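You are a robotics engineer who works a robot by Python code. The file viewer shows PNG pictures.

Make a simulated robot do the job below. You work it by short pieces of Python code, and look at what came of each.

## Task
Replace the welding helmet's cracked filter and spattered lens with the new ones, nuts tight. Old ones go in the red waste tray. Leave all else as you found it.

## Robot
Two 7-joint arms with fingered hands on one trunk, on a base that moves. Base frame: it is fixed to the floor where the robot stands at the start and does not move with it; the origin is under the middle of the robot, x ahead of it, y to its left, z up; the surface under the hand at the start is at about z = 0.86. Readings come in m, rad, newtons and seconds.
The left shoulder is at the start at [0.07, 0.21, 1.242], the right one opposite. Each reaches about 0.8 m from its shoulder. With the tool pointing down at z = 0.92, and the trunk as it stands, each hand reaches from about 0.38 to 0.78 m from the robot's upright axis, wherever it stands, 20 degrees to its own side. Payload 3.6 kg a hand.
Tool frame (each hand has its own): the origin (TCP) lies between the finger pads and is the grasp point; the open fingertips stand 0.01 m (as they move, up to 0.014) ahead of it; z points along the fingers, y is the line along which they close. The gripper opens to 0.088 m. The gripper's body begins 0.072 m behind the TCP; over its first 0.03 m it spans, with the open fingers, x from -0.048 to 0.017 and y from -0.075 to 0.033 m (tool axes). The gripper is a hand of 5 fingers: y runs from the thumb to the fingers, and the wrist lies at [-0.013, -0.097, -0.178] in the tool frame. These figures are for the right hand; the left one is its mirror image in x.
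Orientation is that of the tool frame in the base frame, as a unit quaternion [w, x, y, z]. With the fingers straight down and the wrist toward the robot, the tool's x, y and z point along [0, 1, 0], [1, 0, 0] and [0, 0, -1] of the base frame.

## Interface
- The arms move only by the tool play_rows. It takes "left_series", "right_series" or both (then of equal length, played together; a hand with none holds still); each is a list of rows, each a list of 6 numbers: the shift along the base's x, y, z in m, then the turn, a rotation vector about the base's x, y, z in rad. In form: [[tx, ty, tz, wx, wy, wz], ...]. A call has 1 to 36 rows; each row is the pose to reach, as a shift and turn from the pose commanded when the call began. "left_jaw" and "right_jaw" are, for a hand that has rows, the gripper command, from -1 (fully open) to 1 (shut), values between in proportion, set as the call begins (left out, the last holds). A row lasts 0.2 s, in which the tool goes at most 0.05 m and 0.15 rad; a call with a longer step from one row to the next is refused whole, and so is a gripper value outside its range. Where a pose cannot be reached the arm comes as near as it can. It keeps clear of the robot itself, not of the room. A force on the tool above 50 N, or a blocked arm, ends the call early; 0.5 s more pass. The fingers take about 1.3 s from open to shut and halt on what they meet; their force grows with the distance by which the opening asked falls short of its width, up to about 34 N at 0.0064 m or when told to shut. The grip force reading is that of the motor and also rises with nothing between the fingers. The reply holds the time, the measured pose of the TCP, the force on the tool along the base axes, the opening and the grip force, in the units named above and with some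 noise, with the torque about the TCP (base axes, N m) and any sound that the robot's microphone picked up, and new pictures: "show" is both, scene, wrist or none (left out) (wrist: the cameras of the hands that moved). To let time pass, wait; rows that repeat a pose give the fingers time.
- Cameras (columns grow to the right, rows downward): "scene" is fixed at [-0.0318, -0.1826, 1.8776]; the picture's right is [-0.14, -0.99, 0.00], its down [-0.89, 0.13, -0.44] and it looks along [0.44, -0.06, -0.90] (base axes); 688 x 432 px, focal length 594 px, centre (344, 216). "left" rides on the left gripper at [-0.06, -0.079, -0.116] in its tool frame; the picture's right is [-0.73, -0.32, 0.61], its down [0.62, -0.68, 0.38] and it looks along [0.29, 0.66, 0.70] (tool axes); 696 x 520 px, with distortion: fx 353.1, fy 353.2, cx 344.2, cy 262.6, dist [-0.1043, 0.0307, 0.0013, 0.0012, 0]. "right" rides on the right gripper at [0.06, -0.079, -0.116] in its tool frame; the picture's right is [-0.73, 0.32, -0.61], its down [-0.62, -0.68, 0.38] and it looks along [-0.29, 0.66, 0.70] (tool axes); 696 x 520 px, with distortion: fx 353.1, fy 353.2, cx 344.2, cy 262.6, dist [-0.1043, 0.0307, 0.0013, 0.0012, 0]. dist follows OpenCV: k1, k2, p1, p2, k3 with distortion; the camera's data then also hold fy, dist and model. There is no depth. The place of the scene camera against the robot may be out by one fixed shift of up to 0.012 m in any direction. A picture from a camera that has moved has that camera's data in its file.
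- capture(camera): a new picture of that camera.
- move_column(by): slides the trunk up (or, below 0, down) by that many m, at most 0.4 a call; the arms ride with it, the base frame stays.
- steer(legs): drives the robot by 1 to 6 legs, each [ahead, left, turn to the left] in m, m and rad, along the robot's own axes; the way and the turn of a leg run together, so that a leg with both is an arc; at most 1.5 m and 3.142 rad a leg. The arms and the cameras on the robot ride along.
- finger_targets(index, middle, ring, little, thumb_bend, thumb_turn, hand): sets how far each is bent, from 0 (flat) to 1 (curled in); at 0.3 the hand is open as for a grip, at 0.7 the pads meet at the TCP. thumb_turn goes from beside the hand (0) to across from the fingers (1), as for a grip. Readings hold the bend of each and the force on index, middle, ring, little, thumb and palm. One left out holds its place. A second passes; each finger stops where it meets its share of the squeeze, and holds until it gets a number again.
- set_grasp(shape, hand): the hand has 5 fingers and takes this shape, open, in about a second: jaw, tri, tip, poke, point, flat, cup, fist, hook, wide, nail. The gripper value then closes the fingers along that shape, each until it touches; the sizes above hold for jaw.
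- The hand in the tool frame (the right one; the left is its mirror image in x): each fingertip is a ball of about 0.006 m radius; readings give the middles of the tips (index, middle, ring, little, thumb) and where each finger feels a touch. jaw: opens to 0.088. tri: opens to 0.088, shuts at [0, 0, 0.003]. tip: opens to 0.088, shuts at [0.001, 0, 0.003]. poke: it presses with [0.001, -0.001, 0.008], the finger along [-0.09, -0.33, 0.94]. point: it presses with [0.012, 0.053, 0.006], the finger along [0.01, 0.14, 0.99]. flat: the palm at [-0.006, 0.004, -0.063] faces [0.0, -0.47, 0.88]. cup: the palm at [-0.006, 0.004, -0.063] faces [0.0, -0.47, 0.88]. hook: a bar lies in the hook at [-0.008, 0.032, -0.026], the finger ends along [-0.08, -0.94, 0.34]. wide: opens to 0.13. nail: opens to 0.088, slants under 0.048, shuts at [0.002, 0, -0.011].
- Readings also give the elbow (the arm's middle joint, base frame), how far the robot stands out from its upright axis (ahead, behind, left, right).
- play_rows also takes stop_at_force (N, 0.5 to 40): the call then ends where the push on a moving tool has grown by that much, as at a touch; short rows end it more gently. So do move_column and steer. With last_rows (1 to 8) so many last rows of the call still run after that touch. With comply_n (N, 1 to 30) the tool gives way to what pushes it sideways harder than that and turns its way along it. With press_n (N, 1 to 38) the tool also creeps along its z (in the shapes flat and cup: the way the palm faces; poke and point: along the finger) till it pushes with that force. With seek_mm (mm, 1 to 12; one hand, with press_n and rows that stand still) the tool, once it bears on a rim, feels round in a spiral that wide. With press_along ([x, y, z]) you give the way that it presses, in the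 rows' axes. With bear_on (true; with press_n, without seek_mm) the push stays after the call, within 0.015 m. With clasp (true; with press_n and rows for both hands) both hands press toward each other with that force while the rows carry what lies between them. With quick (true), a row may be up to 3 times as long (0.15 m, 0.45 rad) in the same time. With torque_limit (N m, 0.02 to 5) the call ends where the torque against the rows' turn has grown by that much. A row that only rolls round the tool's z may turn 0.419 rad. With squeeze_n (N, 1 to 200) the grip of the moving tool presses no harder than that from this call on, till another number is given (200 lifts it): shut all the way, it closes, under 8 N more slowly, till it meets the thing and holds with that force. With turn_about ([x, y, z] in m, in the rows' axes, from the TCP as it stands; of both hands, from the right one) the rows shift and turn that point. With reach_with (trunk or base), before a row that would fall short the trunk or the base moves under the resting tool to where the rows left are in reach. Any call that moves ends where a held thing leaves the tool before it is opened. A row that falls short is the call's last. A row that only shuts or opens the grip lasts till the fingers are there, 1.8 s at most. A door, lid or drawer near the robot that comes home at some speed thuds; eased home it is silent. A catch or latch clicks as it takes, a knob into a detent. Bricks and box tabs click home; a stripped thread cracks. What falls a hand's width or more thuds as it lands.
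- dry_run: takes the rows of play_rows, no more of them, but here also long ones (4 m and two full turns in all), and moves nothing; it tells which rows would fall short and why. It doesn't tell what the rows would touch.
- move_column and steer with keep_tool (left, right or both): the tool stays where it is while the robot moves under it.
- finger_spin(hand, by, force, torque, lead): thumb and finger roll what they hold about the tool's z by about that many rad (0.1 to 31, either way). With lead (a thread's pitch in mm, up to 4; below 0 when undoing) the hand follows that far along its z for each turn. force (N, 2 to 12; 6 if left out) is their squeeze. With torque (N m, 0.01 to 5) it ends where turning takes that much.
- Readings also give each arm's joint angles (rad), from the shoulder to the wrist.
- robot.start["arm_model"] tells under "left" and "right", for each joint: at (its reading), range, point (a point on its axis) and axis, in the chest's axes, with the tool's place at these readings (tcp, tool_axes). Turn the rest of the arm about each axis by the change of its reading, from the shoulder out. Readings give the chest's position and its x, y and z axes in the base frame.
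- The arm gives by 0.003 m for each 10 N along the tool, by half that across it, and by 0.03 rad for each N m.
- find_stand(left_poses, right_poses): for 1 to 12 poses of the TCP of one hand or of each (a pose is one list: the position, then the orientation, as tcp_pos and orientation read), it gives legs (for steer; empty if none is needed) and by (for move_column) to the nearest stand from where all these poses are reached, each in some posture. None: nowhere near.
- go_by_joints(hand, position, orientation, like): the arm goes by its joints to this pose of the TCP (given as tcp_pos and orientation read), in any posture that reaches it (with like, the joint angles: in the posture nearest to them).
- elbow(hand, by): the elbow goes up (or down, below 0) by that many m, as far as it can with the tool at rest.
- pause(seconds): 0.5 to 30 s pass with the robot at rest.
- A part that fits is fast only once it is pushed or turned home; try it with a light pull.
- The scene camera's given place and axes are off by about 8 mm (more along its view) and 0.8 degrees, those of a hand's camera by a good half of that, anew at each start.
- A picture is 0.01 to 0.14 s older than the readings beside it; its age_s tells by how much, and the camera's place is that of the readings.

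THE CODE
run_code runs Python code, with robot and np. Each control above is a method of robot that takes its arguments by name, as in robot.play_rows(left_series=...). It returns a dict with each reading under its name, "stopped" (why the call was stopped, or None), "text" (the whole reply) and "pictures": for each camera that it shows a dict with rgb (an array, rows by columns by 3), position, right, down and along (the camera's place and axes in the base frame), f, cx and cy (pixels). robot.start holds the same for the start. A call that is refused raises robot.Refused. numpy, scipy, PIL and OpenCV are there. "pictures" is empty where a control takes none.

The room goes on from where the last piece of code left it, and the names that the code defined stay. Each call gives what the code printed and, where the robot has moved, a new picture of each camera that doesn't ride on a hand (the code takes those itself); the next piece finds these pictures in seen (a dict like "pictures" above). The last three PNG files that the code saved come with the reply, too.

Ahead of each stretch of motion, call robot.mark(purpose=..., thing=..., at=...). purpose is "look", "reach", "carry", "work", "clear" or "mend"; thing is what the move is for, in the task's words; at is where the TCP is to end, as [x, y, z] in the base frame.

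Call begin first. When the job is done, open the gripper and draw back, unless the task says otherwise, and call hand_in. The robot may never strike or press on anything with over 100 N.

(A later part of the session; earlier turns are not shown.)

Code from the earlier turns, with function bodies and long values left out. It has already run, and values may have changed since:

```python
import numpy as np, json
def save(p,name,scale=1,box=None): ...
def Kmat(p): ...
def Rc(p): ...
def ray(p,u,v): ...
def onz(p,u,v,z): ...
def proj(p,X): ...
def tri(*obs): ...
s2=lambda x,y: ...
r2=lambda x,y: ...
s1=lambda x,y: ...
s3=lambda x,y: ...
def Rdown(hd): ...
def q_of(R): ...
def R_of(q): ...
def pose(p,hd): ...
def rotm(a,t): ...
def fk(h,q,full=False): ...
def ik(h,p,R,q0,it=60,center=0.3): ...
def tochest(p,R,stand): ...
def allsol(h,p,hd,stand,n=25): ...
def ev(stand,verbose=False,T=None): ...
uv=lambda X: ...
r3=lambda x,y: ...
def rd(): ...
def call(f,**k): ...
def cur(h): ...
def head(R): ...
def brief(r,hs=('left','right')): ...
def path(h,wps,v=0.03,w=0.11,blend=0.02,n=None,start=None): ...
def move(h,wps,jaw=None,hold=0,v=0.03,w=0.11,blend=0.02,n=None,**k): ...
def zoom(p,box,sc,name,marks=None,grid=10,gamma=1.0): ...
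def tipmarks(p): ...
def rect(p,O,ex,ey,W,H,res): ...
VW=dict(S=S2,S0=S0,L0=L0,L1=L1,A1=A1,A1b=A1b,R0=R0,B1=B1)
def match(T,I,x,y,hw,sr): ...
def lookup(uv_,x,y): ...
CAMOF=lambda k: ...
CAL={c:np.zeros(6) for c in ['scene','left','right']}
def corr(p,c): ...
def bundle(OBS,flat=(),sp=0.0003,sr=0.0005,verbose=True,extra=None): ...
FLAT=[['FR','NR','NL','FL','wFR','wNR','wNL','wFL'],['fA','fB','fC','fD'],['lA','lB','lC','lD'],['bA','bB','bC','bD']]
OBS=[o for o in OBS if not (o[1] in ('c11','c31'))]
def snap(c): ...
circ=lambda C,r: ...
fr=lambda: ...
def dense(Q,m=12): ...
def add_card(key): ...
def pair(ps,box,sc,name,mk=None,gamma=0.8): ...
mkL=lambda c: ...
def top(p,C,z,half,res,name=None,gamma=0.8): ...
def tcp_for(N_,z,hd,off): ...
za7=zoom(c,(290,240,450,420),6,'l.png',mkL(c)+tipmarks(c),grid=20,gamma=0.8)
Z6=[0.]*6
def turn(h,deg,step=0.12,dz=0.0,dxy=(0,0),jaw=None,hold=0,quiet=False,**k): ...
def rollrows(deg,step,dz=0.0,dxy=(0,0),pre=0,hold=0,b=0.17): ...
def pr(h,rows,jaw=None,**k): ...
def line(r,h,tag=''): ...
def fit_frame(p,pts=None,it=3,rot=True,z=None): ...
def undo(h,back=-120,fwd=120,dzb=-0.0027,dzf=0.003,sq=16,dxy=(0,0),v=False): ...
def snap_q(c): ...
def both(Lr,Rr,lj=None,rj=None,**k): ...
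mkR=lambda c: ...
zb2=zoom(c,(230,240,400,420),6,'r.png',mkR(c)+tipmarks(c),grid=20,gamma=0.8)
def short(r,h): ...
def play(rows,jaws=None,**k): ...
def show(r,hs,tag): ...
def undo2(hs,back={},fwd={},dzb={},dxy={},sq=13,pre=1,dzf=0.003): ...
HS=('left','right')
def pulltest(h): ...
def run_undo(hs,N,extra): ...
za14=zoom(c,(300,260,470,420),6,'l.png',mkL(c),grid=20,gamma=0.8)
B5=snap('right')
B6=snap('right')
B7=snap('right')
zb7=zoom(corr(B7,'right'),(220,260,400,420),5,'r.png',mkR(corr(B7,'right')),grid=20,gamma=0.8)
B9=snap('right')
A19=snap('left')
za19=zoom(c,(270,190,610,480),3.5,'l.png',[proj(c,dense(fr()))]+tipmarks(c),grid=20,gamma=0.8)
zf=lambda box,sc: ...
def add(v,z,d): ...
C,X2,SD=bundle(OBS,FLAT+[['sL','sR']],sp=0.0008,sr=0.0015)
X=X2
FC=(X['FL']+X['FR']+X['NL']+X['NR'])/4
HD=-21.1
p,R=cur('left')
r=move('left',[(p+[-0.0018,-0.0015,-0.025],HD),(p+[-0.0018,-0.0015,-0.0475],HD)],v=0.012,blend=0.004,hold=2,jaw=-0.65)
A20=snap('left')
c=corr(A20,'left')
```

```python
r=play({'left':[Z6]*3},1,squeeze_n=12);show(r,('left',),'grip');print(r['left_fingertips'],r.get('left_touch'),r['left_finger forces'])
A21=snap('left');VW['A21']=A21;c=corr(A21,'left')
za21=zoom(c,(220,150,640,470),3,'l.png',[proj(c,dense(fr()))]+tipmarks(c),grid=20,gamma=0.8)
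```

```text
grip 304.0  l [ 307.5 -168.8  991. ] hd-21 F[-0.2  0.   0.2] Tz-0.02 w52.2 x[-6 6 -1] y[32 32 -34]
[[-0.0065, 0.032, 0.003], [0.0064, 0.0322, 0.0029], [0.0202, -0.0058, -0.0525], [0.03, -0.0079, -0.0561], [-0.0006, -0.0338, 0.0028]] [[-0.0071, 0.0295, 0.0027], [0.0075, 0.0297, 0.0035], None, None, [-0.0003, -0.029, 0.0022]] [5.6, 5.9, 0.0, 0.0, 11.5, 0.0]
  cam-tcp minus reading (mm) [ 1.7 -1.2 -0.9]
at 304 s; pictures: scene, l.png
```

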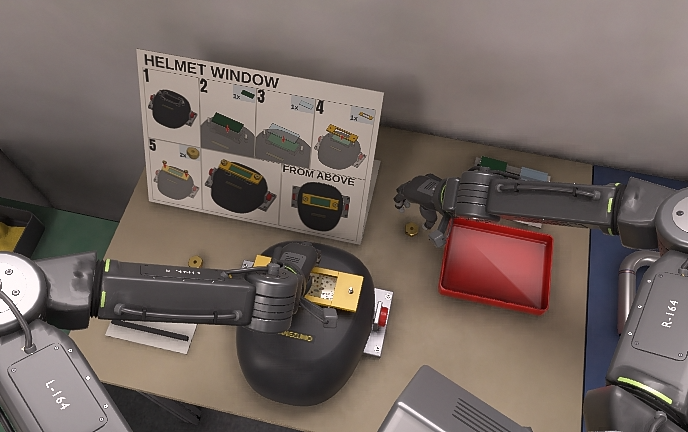

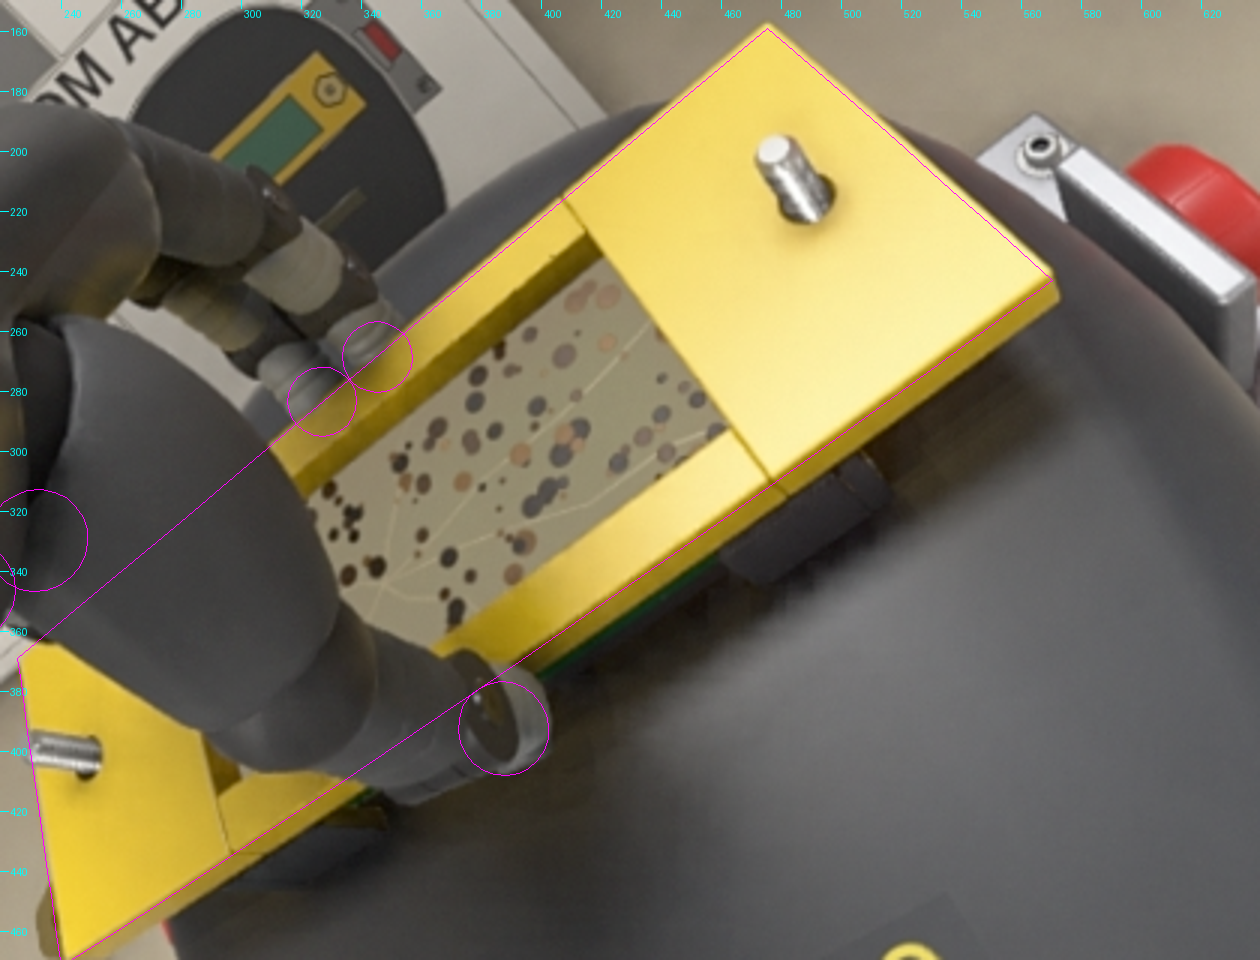

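```python
robot.mark(purpose='carry',thing='yellow frame',at=[0.308,-0.168,1.02])
GRIPF=cur('left')
r=play({'left':[[0,0,z,0,0,0] for z in (0.002,0.005,0.009,0.013,0.017,0.021,0.025,0.028)]},stop_at_force=6);show(r,('left',),'lift');print(r['left_fingertips'],r['left_finger forces'])
A22=snap('left');VW['A22']=A22;c=corr(A22,'left')
za22=zoom(c,(220,150,640,470),3,'l.png',[proj(c,dense(fr()+[0,0,0.028]))],grid=20,gamma=0.8)
```

```text
lift 306.3  l [ 308.6 -168.1 1019.4] hd-21 F[-0.5 -0.4 -0.4] Tz0.00 w52.2 x[-9 6 -1] y[32 32 -34]
[[-0.0086, 0.0321, 0.0028], [0.0064, 0.0322, 0.0029], [0.0209, -0.005, -0.0549], [0.0304, -0.0045, -0.0593], [-0.0006, -0.0338, 0.0028]] [5.6, 6.1, 0.0, 0.1, 11.7, 0.0]
  cam-tcp minus reading (mm) [-0.9 -0.4  0.1]
at 306 s; pictures: scene, l.png
```

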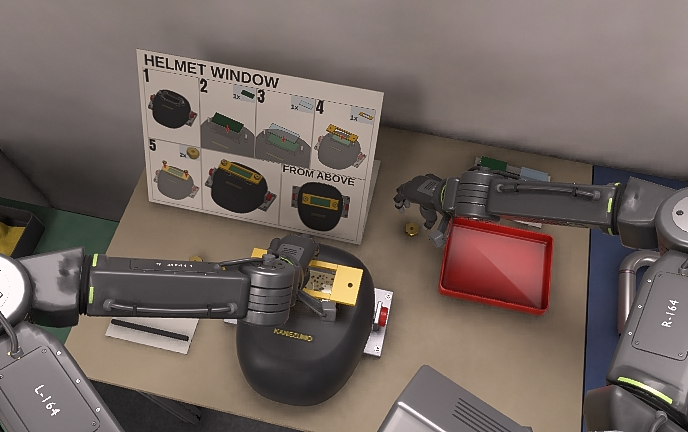

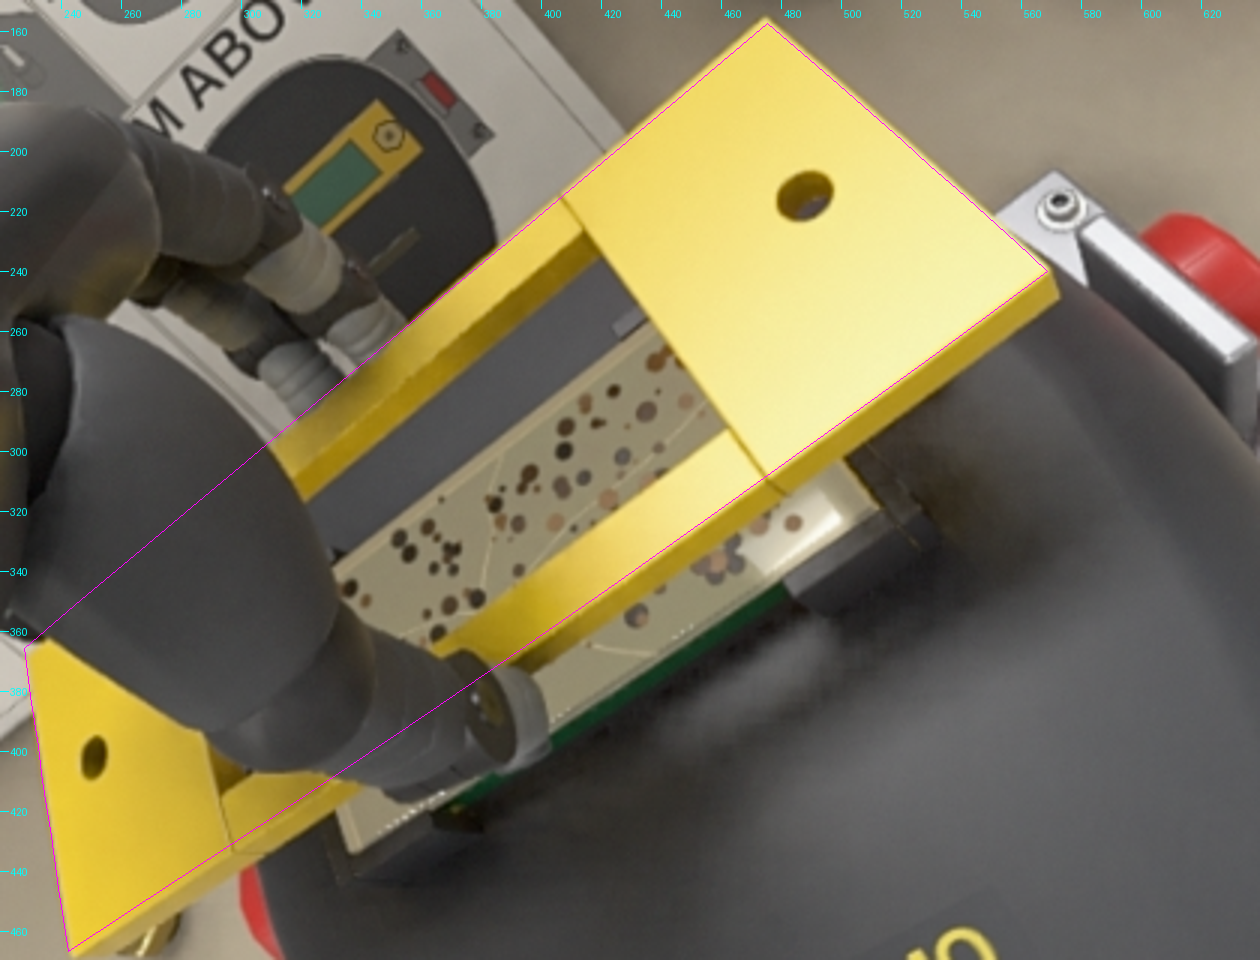

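```python
robot.mark(purpose='reach',thing='old lens and filter (left hand holds the frame aside)',at=[0.308,-0.168,1.035])
WAITL=((0.385,0.03,1.04),-72)
Rr=path('right',[((0.42,-0.36,1.04),25),((FC[0],FC[1],1.07),HD),((FC[0],FC[1],1.035),HD)],v=0.028,w=0.09,blend=0.03)
Lr=path('left',[((FC[0]+0.005,FC[1]+0.015,1.045),HD),WAITL],v=0.025,w=0.08,blend=0.02)
print(len(Lr),len(Rr));m=max(len(Lr),len(Rr))
print(robot.dry_run(left_series=Lr+[Lr[-1]]*(m-len(Lr)),right_series=Rr+[Rr[-1]]*(m-len(Rr)))['text'])
```

```text
16 19
every row is in reach
left fingertips at the last pose, as now bent (base frame): [[0.386, -0.003, 1.037], [0.401, 0.002, 1.037], [0.402, 0.041, 1.095], [0.412, 0.045, 1.099], [0.374, 0.061, 1.037]]
right fingertips at the last pose, as now bent (base frame): [[0.334, -0.168, 1.035], [0.328, -0.183, 1.034], [0.294, -0.184, 1.085], [0.29, -0.193, 1.09], [0.282, -0.157, 1.036]]
at 306 s; pictures: scene
```

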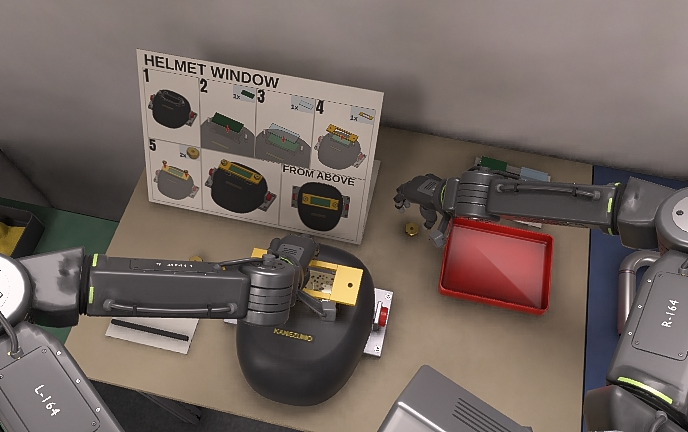

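```python
r=play({'left':Lr,'right':Rr+[Rr[-1]]},{'left':None,'right':-0.55});show(r,HS,'go');print(r['right_joint angles'],r['right_fingertips'])
B10=snap('right');VW['B10']=B10;A23=snap('left');VW['A23']=A23
save(A23,'l.png',1.5)
zb10=zoom(corr(B10,'right'),(110,200,440,490),4,'r.png',grid=20,gamma=0.6)
```

```text
go 311.7  l [ 383.    32.1 1040.6] hd-71 F[ 0.7  0.5 -1.7] Tz0.05 w53.0 x[-9 8 -1] y[32 32 -34] | r [ 308.4 -165.5 1038.7] hd-21 F[-0.3 -0.1 -0.3] Tz0.00 w68.0 x[9 -7 -1] y[40 40 -41]
[2.047, -0.051, -2.025, 1.927, 1.375, -1.407, 2.339] [[0.0087, 0.04, 0.0032], [-0.0074, 0.0404, 0.0035], [-0.0213, -0.0062, -0.048], [-0.0312, -0.007, -0.0518], [-0.0008, -0.0408, 0.0027]]
  cam-tcp minus reading (mm) [ 0.1  0.8 -0.1]
  cam-tcp minus reading (mm) [ 1.4 -2.3 -0.1]
at 312 s; pictures: scene, l.png, r.png
```

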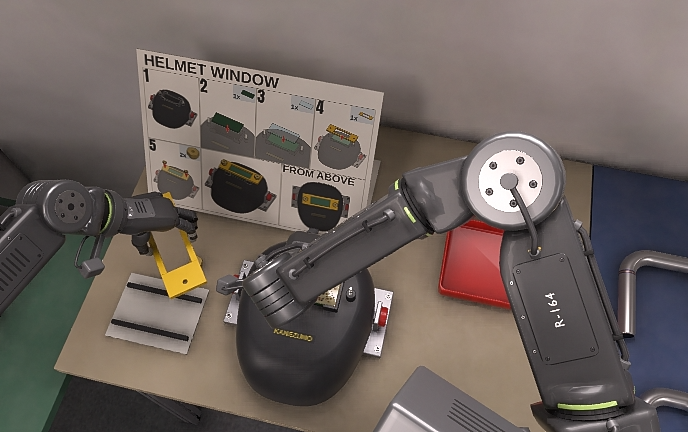

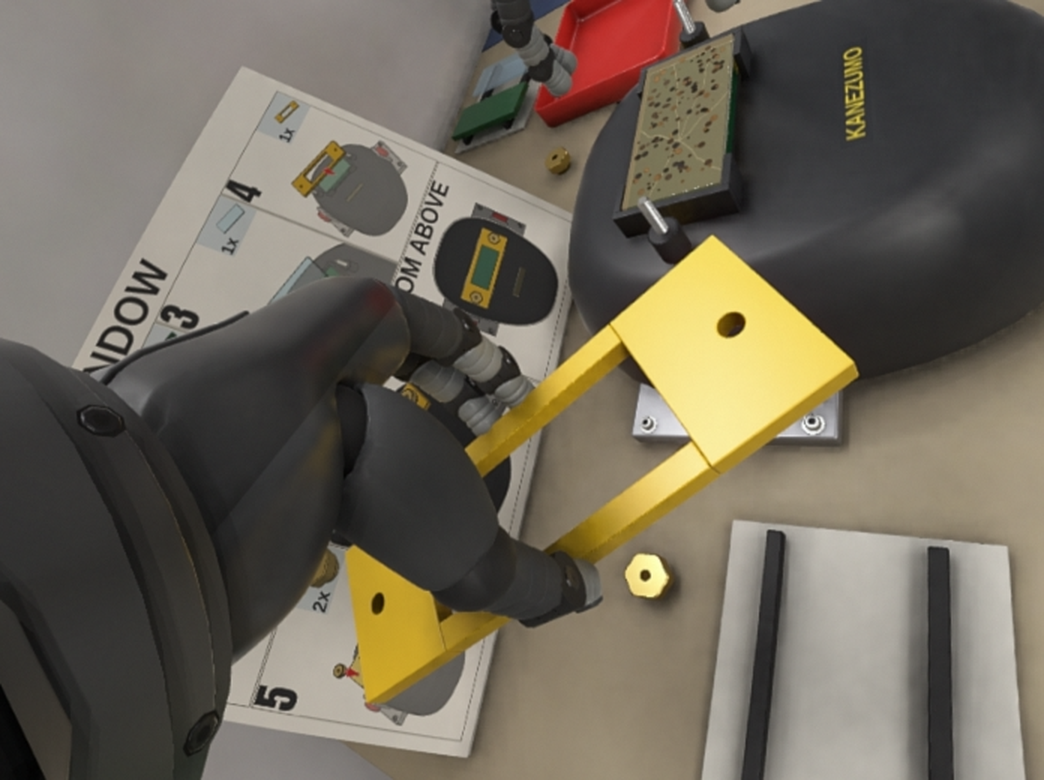

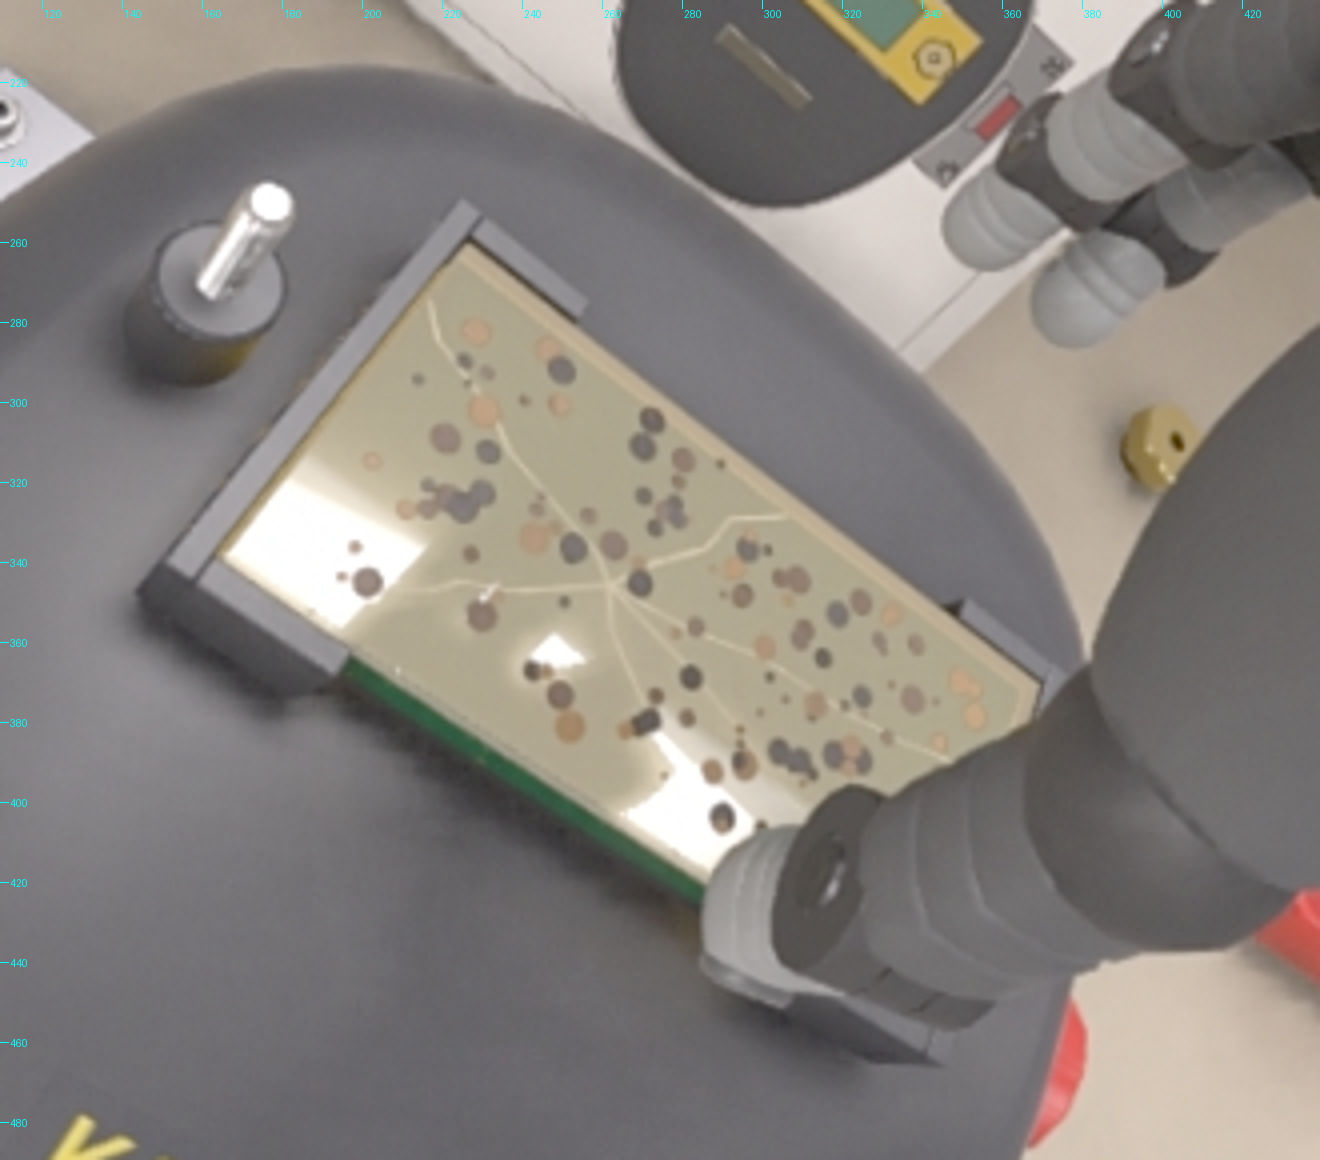

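```python
za23=zoom(corr(A23,'left'),(395,0,520,185),7,'l.png',grid=10,gamma=0.55)
zb10b=zoom(corr(B10,'right'),(135,235,275,400),8,'r.png',grid=10,gamma=0.5)
za22b=zoom(corr(A22,'left'),(400,280,550,400),8,'a.png',grid=10,gamma=0.45)
```

```text
at 312 s; pictures: l.png, r.png, a.png
```

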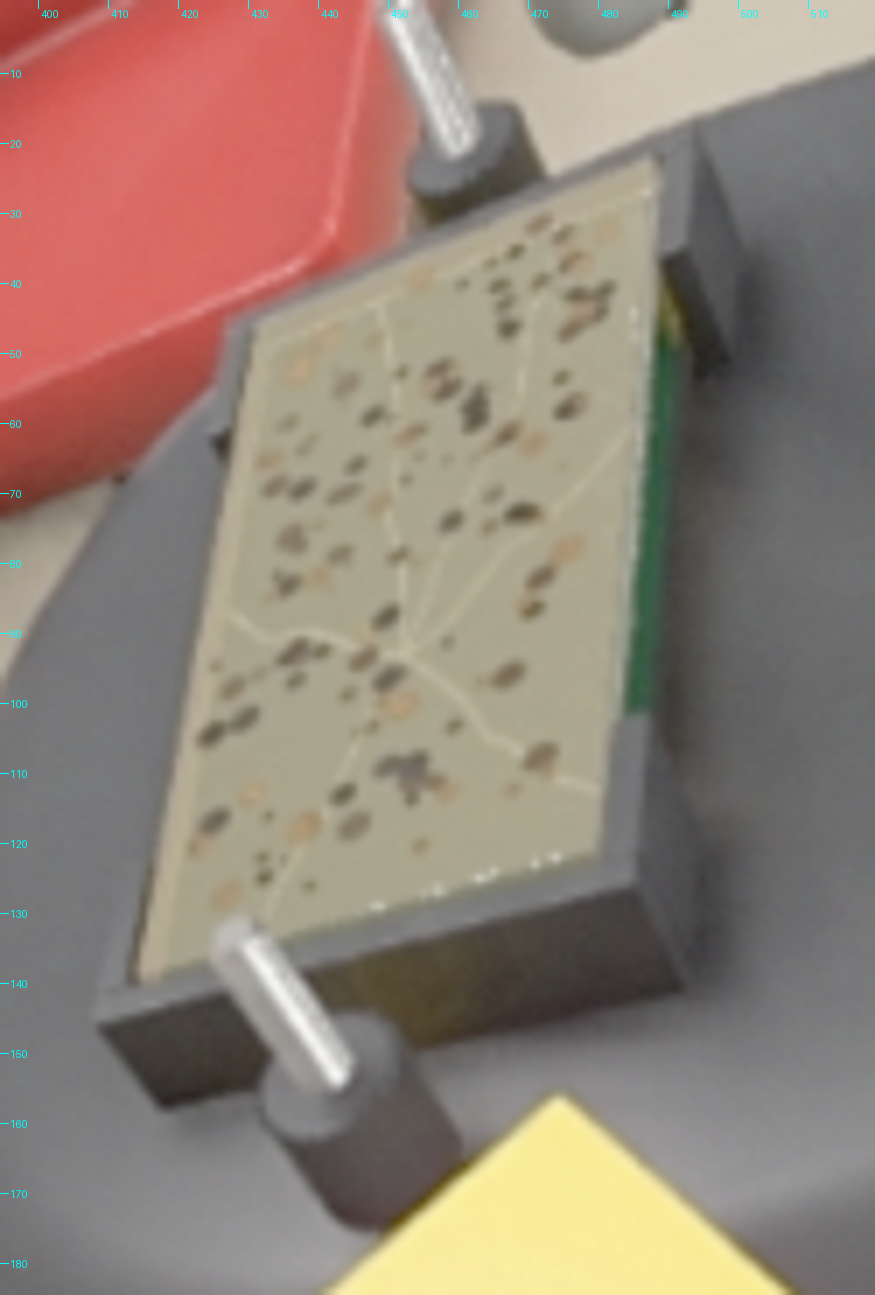

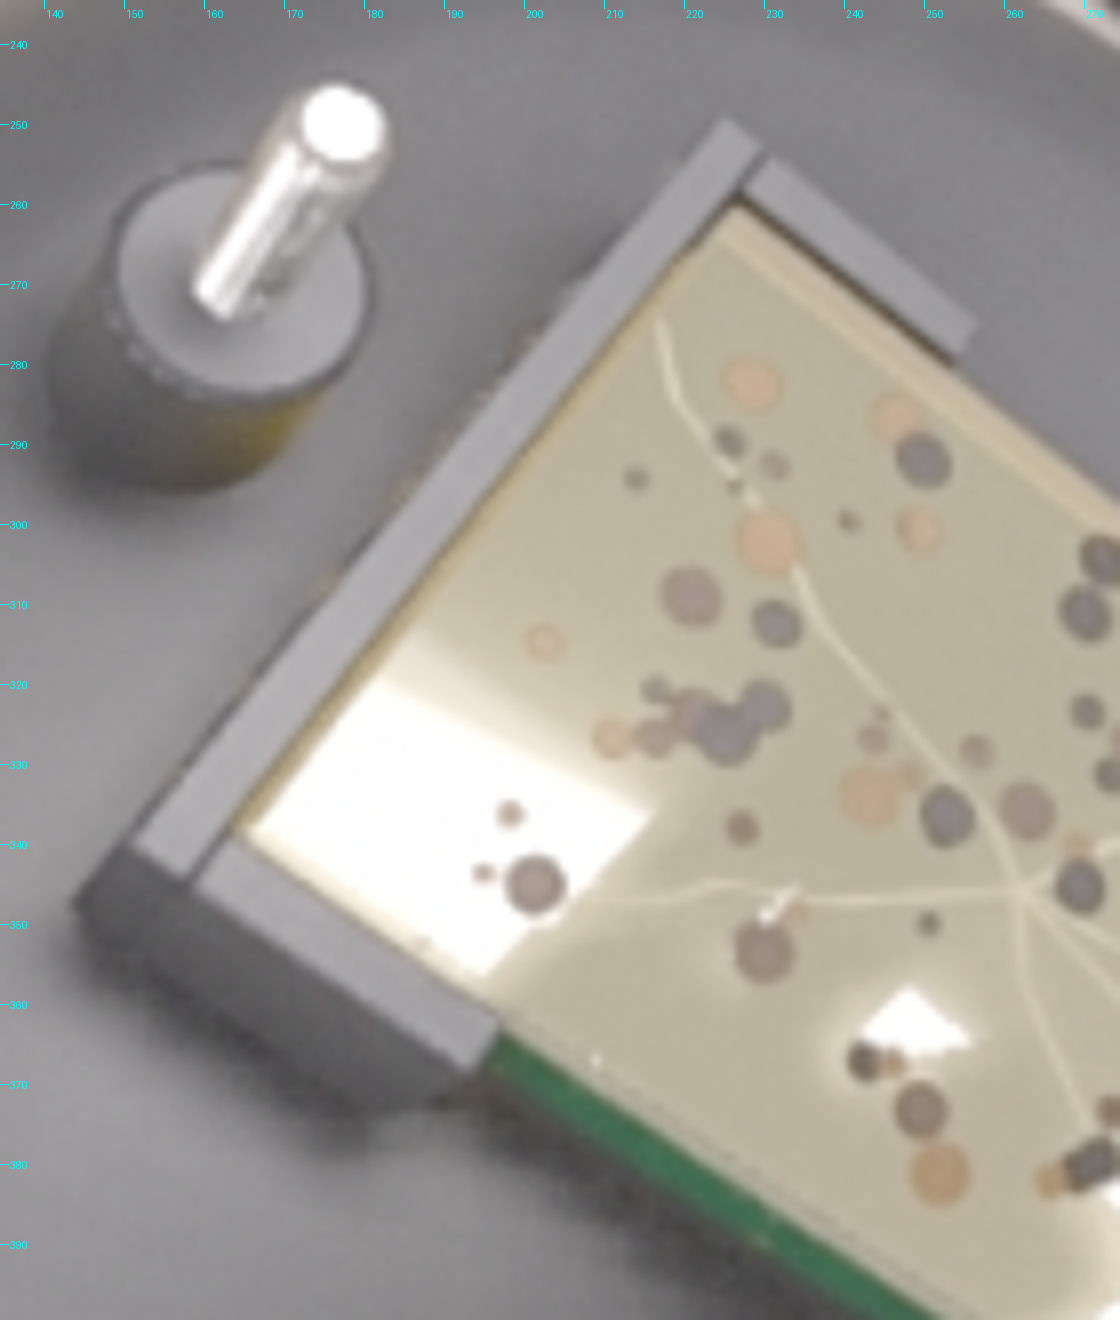

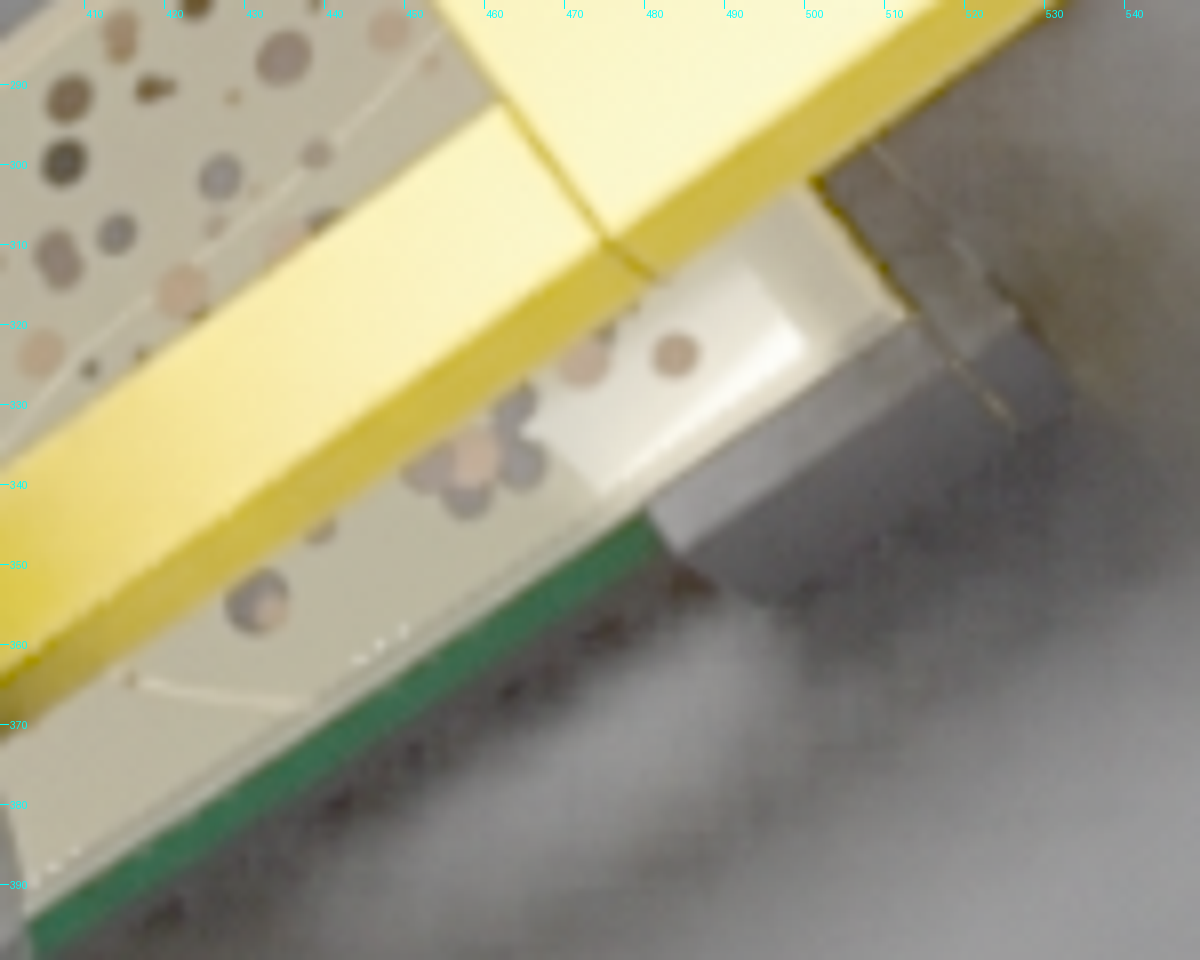

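```python
add('B10',zb10b,dict(pFL=(727,117),pNL=(131,845),eNL=(468,1073),sL=(343,124),gNL=(73,903),oFL=(737,203)))
add('B10',zb10,dict(eFR=(965,599),oFR=(1040,683)))
add('A23',za23,dict(pFL=(98,1020),pNL=(636,884),pNR=(697,122),gNL=(686,988),sL=(236,935),eFR=(208,432),eNR=(686,250),eNL=(648,715),oFL=(136,983),oNR=(653,152),oFR=(252,330)))
add('A22',za22b,dict(pNR=(1018,316),eNR=(677,556),oNR=(908,316)))
for v in ['A23','B10','A22']:add_card(v)
FLAT2=FLAT+[['sL','sR'],['pFL','pNL','pNR','eNL','eNR','eFR'],['oFL','oFR','oNR']]
C,X2,SD=bundle(OBS,FLAT2,sp=0.0008,sr=0.0015)
Uh=np.array([np.cos(np.radians(HD)),np.sin(np.radians(HD)),0]);Vh=np.array([-Uh[1],Uh[0],0])
FC=(X2['FL']+X2['FR']+X2['NL']+X2['NR'])/4
loc=lambda P_:np.array([(P_-FC)@Uh*1000,(P_-FC)@Vh*1000,P_[2]*1000]).round(1)
print(FC)
for k in X2:
    if k[0] not in 'cbfl':print(k,loc(X2[k]),(SD[k]*1000).round(1))
```

```text
A23 ['c10', 'c12', 'c13', 'c15', 'c22', 'c23', 'c26', 'c28', 'c4', 'c7']
B10 ['c10', 'c12', 'c13', 'c14', 'c17', 'c18', 'c21', 'c22', 'c23', 'c28', 'c29', 'c7', 'c9']
A22 ['c0', 'c1', 'c10', 'c12', 'c13', 'c15', 'c23', 'c25', 'c26', 'c28', 'c30', 'c6']
A11 3 med 0.4 max 0.4 wFL [ 0.4  0.6  0.2 -0.5  0.1  0.1]
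A14 5 med 0.41 max 0.8 sL [-0.3 -0.5  0.3  0.8  0.2  0.1]
A15 8 med 0.1 max 1.7 c29 [-0.3 -0.  -0.6  0.1 -0.4  0.4]
A19 19 med 0.18 max 1.1 sL [ 0.  -0.2  0.7 -0.4  0.4 -0.1]
A1b 29 med 0.26 max 0.8 wNR [ 0.5 -0.1 -0.   0.3 -0.8 -1.3]
A2 20 med 0.26 max 2.9 wFR [-1.2  0.1 -2.   0.1 -0.4 -1.4]
A22 15 med 0.13 max 0.6 c13 [-0.7 -0.1  0.7 -0.9 -0.6  0.5]
A23 21 med 0.24 max 1.0 oNR [ 0.4  0.6 -0.3  0.   0.7  0.9]
A7 3 med 0.35 max 0.4 wNL [ 0.2 -0.1 -0.3  0.1  0.4 -0.1]
B1 38 med 0.17 max 0.8 NR [ 0.8  0.3 -0.1  0.2 -0.1  0.4]
B10 21 med 0.21 max 2.4 c29 [ 0.4 -0.   1.2  1.6  1.2 -1.1]
B2 15 med 0.21 max 0.9 c10 [ 0.1  0.2  0.  -0.7  0.3  0.1]
B5 2 med 0.07 max 0.1 NR [-0.8  0.  -0.1 -0.  -0.4 -0. ]
B7 3 med 0.18 max 0.2 sR [ 0.1 -0.5 -0.   0.3 -0.   0. ]
B8 3 med 0.15 max 0.2 c12 [-0.2 -0.4 -0.4  0.4 -0.2 -0.2]
L0 18 med 0.16 max 2.7 c14 [ 0.1 -0.1 -0.1 -0.1  0.   2. ]
L1 13 med 0.1 max 1.0 c13 [ 0.5 -0.2  0.5  0.2  0.8 -1.4]
R0 18 med 0.19 max 0.7 fC [-0.3  0.3 -0.  -1.2 -0.2  0.6]
R1 11 med 0.22 max 0.4 lD [-0.1  0.1 -0.2 -0.2 -0.4 -0. ]
S0 47 med 0.19 max 1.0 c29 [ 0.   0.1  0.   0.2 -0.1  0. ]
scene [ 2.2  7.   1.2 21.  -4.   0.9] sd [2.  2.8 3.2 2.8 2.3 2.1]
left [ -4.2   1.  -11.2  -3.6   5.7  -8.7] sd [2.  1.4 2.3 1.5 1.4 1.3]
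right [-2.7  1.7  5.1  4.7  4.7 -3.3] sd [2.1 1.3 2.3 1.7 1.5 1.3]
[ 0.308  -0.1681  0.9914]
FL [ 29.   87.7 991.6] [0.4 0.4 3.3]
FR [ 28.9 -87.8 991.3] [0.4 0.4 3.3]
NL [-29.   87.9 991.2] [0.4 0.4 3.3]
NR [-28.9 -87.8 991.3] [0.4 0.4 3.3]
eFR [ 30.  -36.6 982.2] [0.4 0.6 3.3]
eNL [-29.8  36.3 982.1] [0.4 0.5 3.3]
eNR [-29.9 -36.  982. ] [0.4 0.5 3.3]
gNL [-29.7  58.5 965.9] [0.4 0.5 3.4]
nL [   0.    74.1 1007.3] [0.4 0.4 3.3]
nR [  -0.2  -73.9 1007.8] [0.4 0.4 3.3]
oFL [ 25.6  54.2 982.6] [0.5 0.5 3.3]
oFR [ 26.  -54.1 982.7] [0.4 0.7 3.4]
oNR [-26.2 -54.3 982.8] [0.5 0.5 3.3]
pFL [ 30.4  58.1 982.2] [0.5 0.5 3.3]
pNL [-29.8  58.4 982. ] [0.4 0.4 3.3]
pNR [-29.7 -58.9 982.1] [0.4 0.5 3.3]
sL [   0.5   73.9 1004.1] [0.4 0.4 3.3]
sR [   0.6  -74.3 1004.1] [0.4 0.4 3.3]
wFL [ 19.7  47.7 991.4] [0.4 0.4 3.3]
wFR [ 20.  -47.9 991.4] [0.4 0.4 3.3]
wNL [-20.2  47.8 991.4] [0.4 0.4 3.3]
wNR [-20.  -47.9 991.4] [0.4 0.4 3.3]
at 312 s; pictures: none, as the robot has not moved
```

```python
CAL.update(C);X=X2
robot.mark(purpose='reach',thing='old lens and filter',at=[0.308,-0.168,0.9815])
p,R=cur('right')
rows=path('right',[(p+[-0.0008,-0.0025,-0.025],HD),(p+[-0.0008,-0.0025,-0.0565],HD)],v=0.012,blend=0.004)
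print(robot.dry_run(right_series=rows)['text'])
r=play({'right':rows+[rows[-1]]},stop_at_force=5);show(r,('right',),'down');print(r['right_joint angles'],R_of(r['right_orientation'])[:,2])
def rectpts(c,a,b,z,hd=HD):
    u=np.array([np.cos(np.radians(hd)),np.sin(np.radians(hd)),0]);v=np.array([-u[1],u[0],0]);c=np.array([c[0],c[1],z])
    return np.array([c+a/2*u+b/2*v,c+a/2*u-b/2*v,c-a/2*u-b/2*v,c-a/2*u+b/2*v,c+a/2*u+b/2*v])
mkP=lambda c:[proj(c,dense(rectpts(FC,0.06,0.117,0.982))),proj(c,X['sL']),proj(c,X['sR'])]
B11=snap('right');VW['B11']=B11;c=corr(B11,'right');A24=snap('left')
zb11=zoom(c,(150,150,500,480),3.5,'r.png',mkP(c)+tipmarks(c),grid=20,gamma=0.6)
zoom(corr(A24,'left'),(370,0,540,185),6,'l.png',grid=10,gamma=0.55)
```

```text
every row is in reach
right fingertips at the last pose, as now bent (base frame): [[0.346, -0.176, 0.979], [0.341, -0.191, 0.978], [0.293, -0.186, 1.029], [0.289, -0.195, 1.034], [0.268, -0.154, 0.98]]
down 314.7  r [ 307.7 -167.7  981.7] hd-22 F[ 0.3 -0.5  0. ] Tz-0.02 w68.0 x[9 -7 -1] y[40 40 -41]
[1.906, -0.079, -2.094, 1.913, 1.239, -1.405, 2.428] [-0.0022  0.0033 -1.    ]
  cam-tcp minus reading (mm) [-0.2 -0.7 -0.3]
  cam-tcp minus reading (mm) [ 1.5 -2.2 -0.1]
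at 315 s; pictures: scene, r.png, l.png
```

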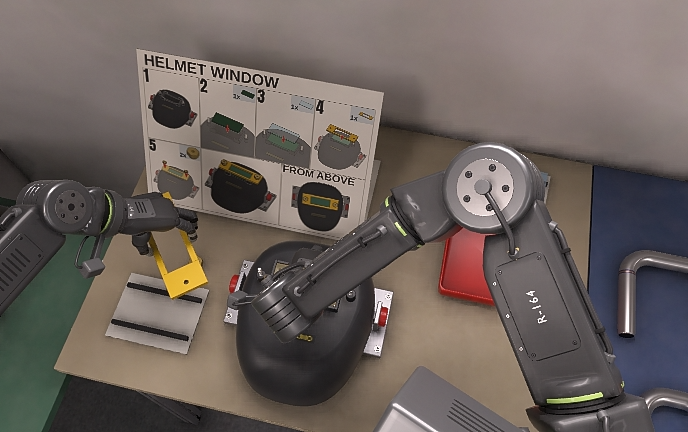

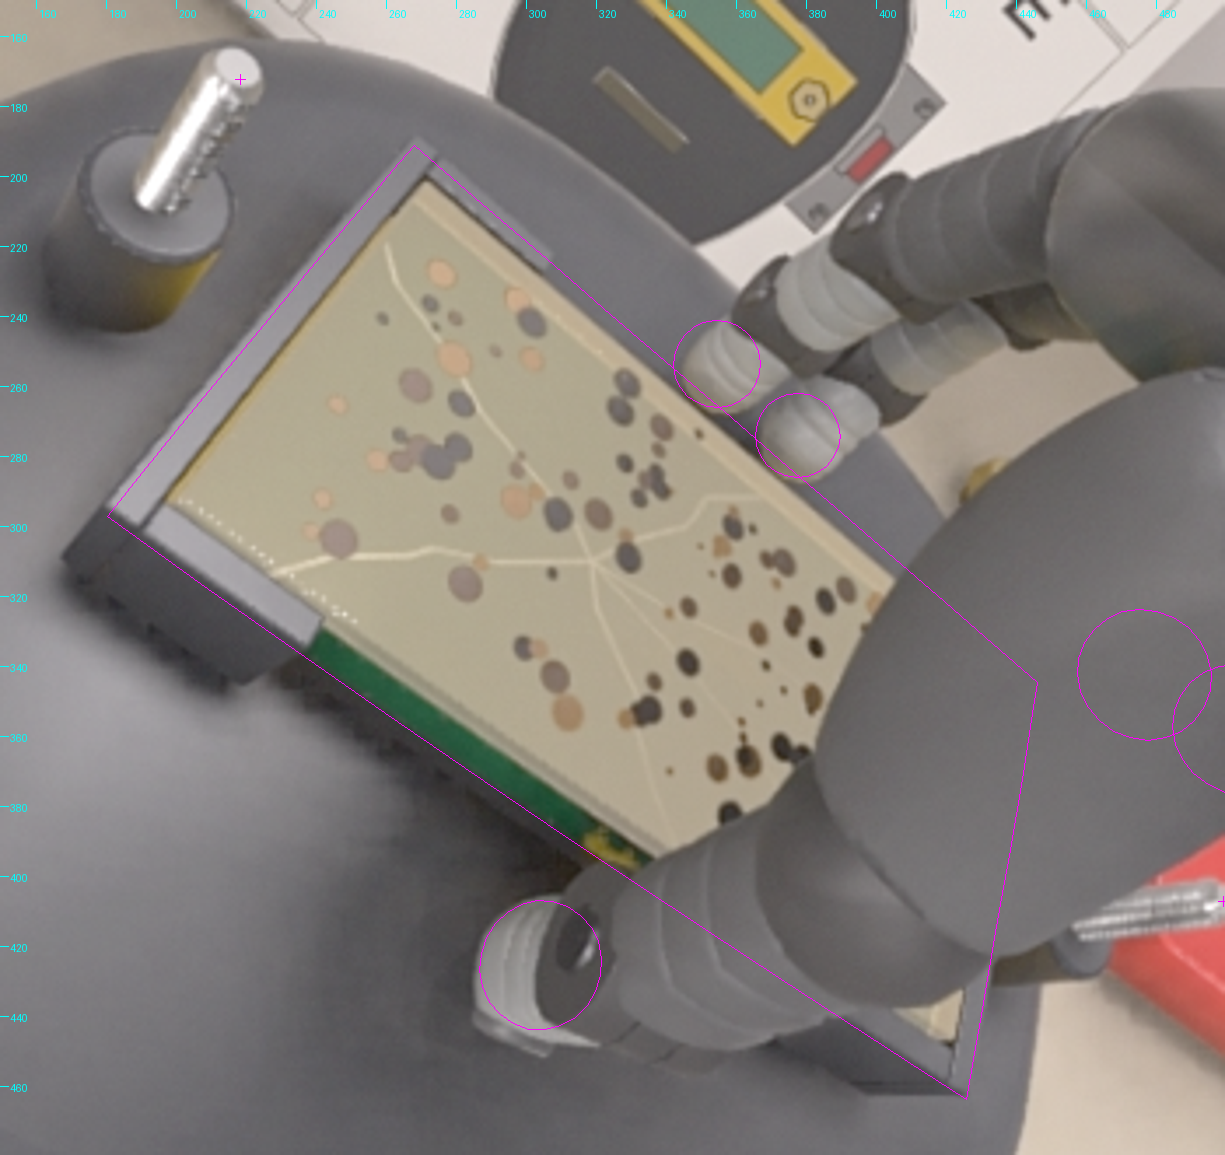

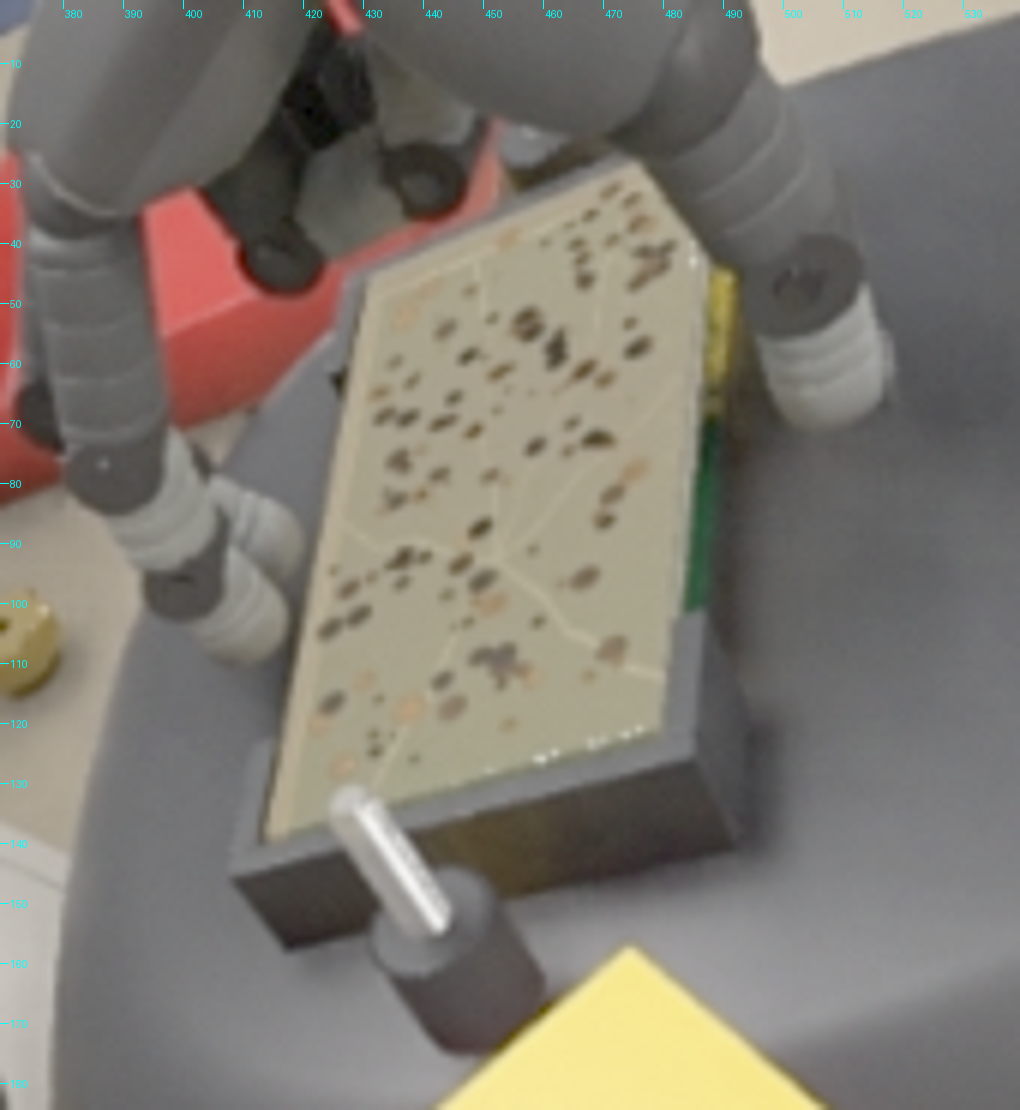

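```python
r=play({'right':[Z6]*3},1,squeeze_n=11);show(r,('right',),'grip');print(r['right_fingertips'],r.get('right_touch'),r['right_finger forces'])
B12=snap('right');VW['B12']=B12
if 0.04<r['right_gripper_width']<0.055:
    robot.mark(purpose='carry',thing='old lens and filter',at=[0.335,-0.51,0.88])
    r=play({'right':[[0,0,z,0,0,0] for z in (0.002,0.005,0.009,0.014,0.02,0.026,0.031,0.035)]},stop_at_force=6);show(r,('right',),'lift');print(r['right_fingertips'],r['right_finger forces'])
B13=snap('right');VW['B13']=B13;c=corr(B13,'right');A25=snap('left')
zb13=zoom(c,(120,150,500,500),3.2,'r.png',mkP(c),grid=20,gamma=0.6)
zoom(corr(A25,'left'),(370,0,540,185),6,'l.png',grid=10,gamma=0.55)
```

```text
grip 316.7  r [ 308.  -167.7  981.3] hd-22 F[ 0.6 -0.2 -0.2] Tz0.03 w45.1 x[7 -7 -0] y[29 29 -29]
[[0.0066, 0.0288, 0.0024], [-0.0073, 0.0291, 0.0034], [-0.0211, -0.0063, -0.0522], [-0.032, -0.0059, -0.0566], [-0.0001, -0.0289, 0.0022]] [[0.0073, 0.0253, 0.0033], [-0.0075, 0.0251, 0.0032], None, None, [-0.0001, -0.0255, 0.0026]] [5.6, 5.6, 0.0, 0.0, 10.5, 0.1]
  cam-tcp minus reading (mm) [-0.2 -0.7 -0.1]
lift 319.1  r [ 306.4 -168.4 1015.7] hd-22 F[-0.4 -0.1  0.4] Tz-0.01 w26.4 x[7 -7 -0] y[17 14 -17]
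[[0.0072, 0.0173, 0.0017], [-0.0069, 0.0141, 0.001], [-0.021, -0.0039, -0.0544], [-0.0312, -0.0055, -0.0581], [-0.0003, -0.0172, 0.0023]] [7.4, 0.1, 0.1, 0.0, 8.0, 0.0]
  cam-tcp minus reading (mm) [0.3 0.6 1.7]
  cam-tcp minus reading (mm) [ 1.4 -2.2 -0.1]
at 319 s; pictures: scene, r.png, l.png
```

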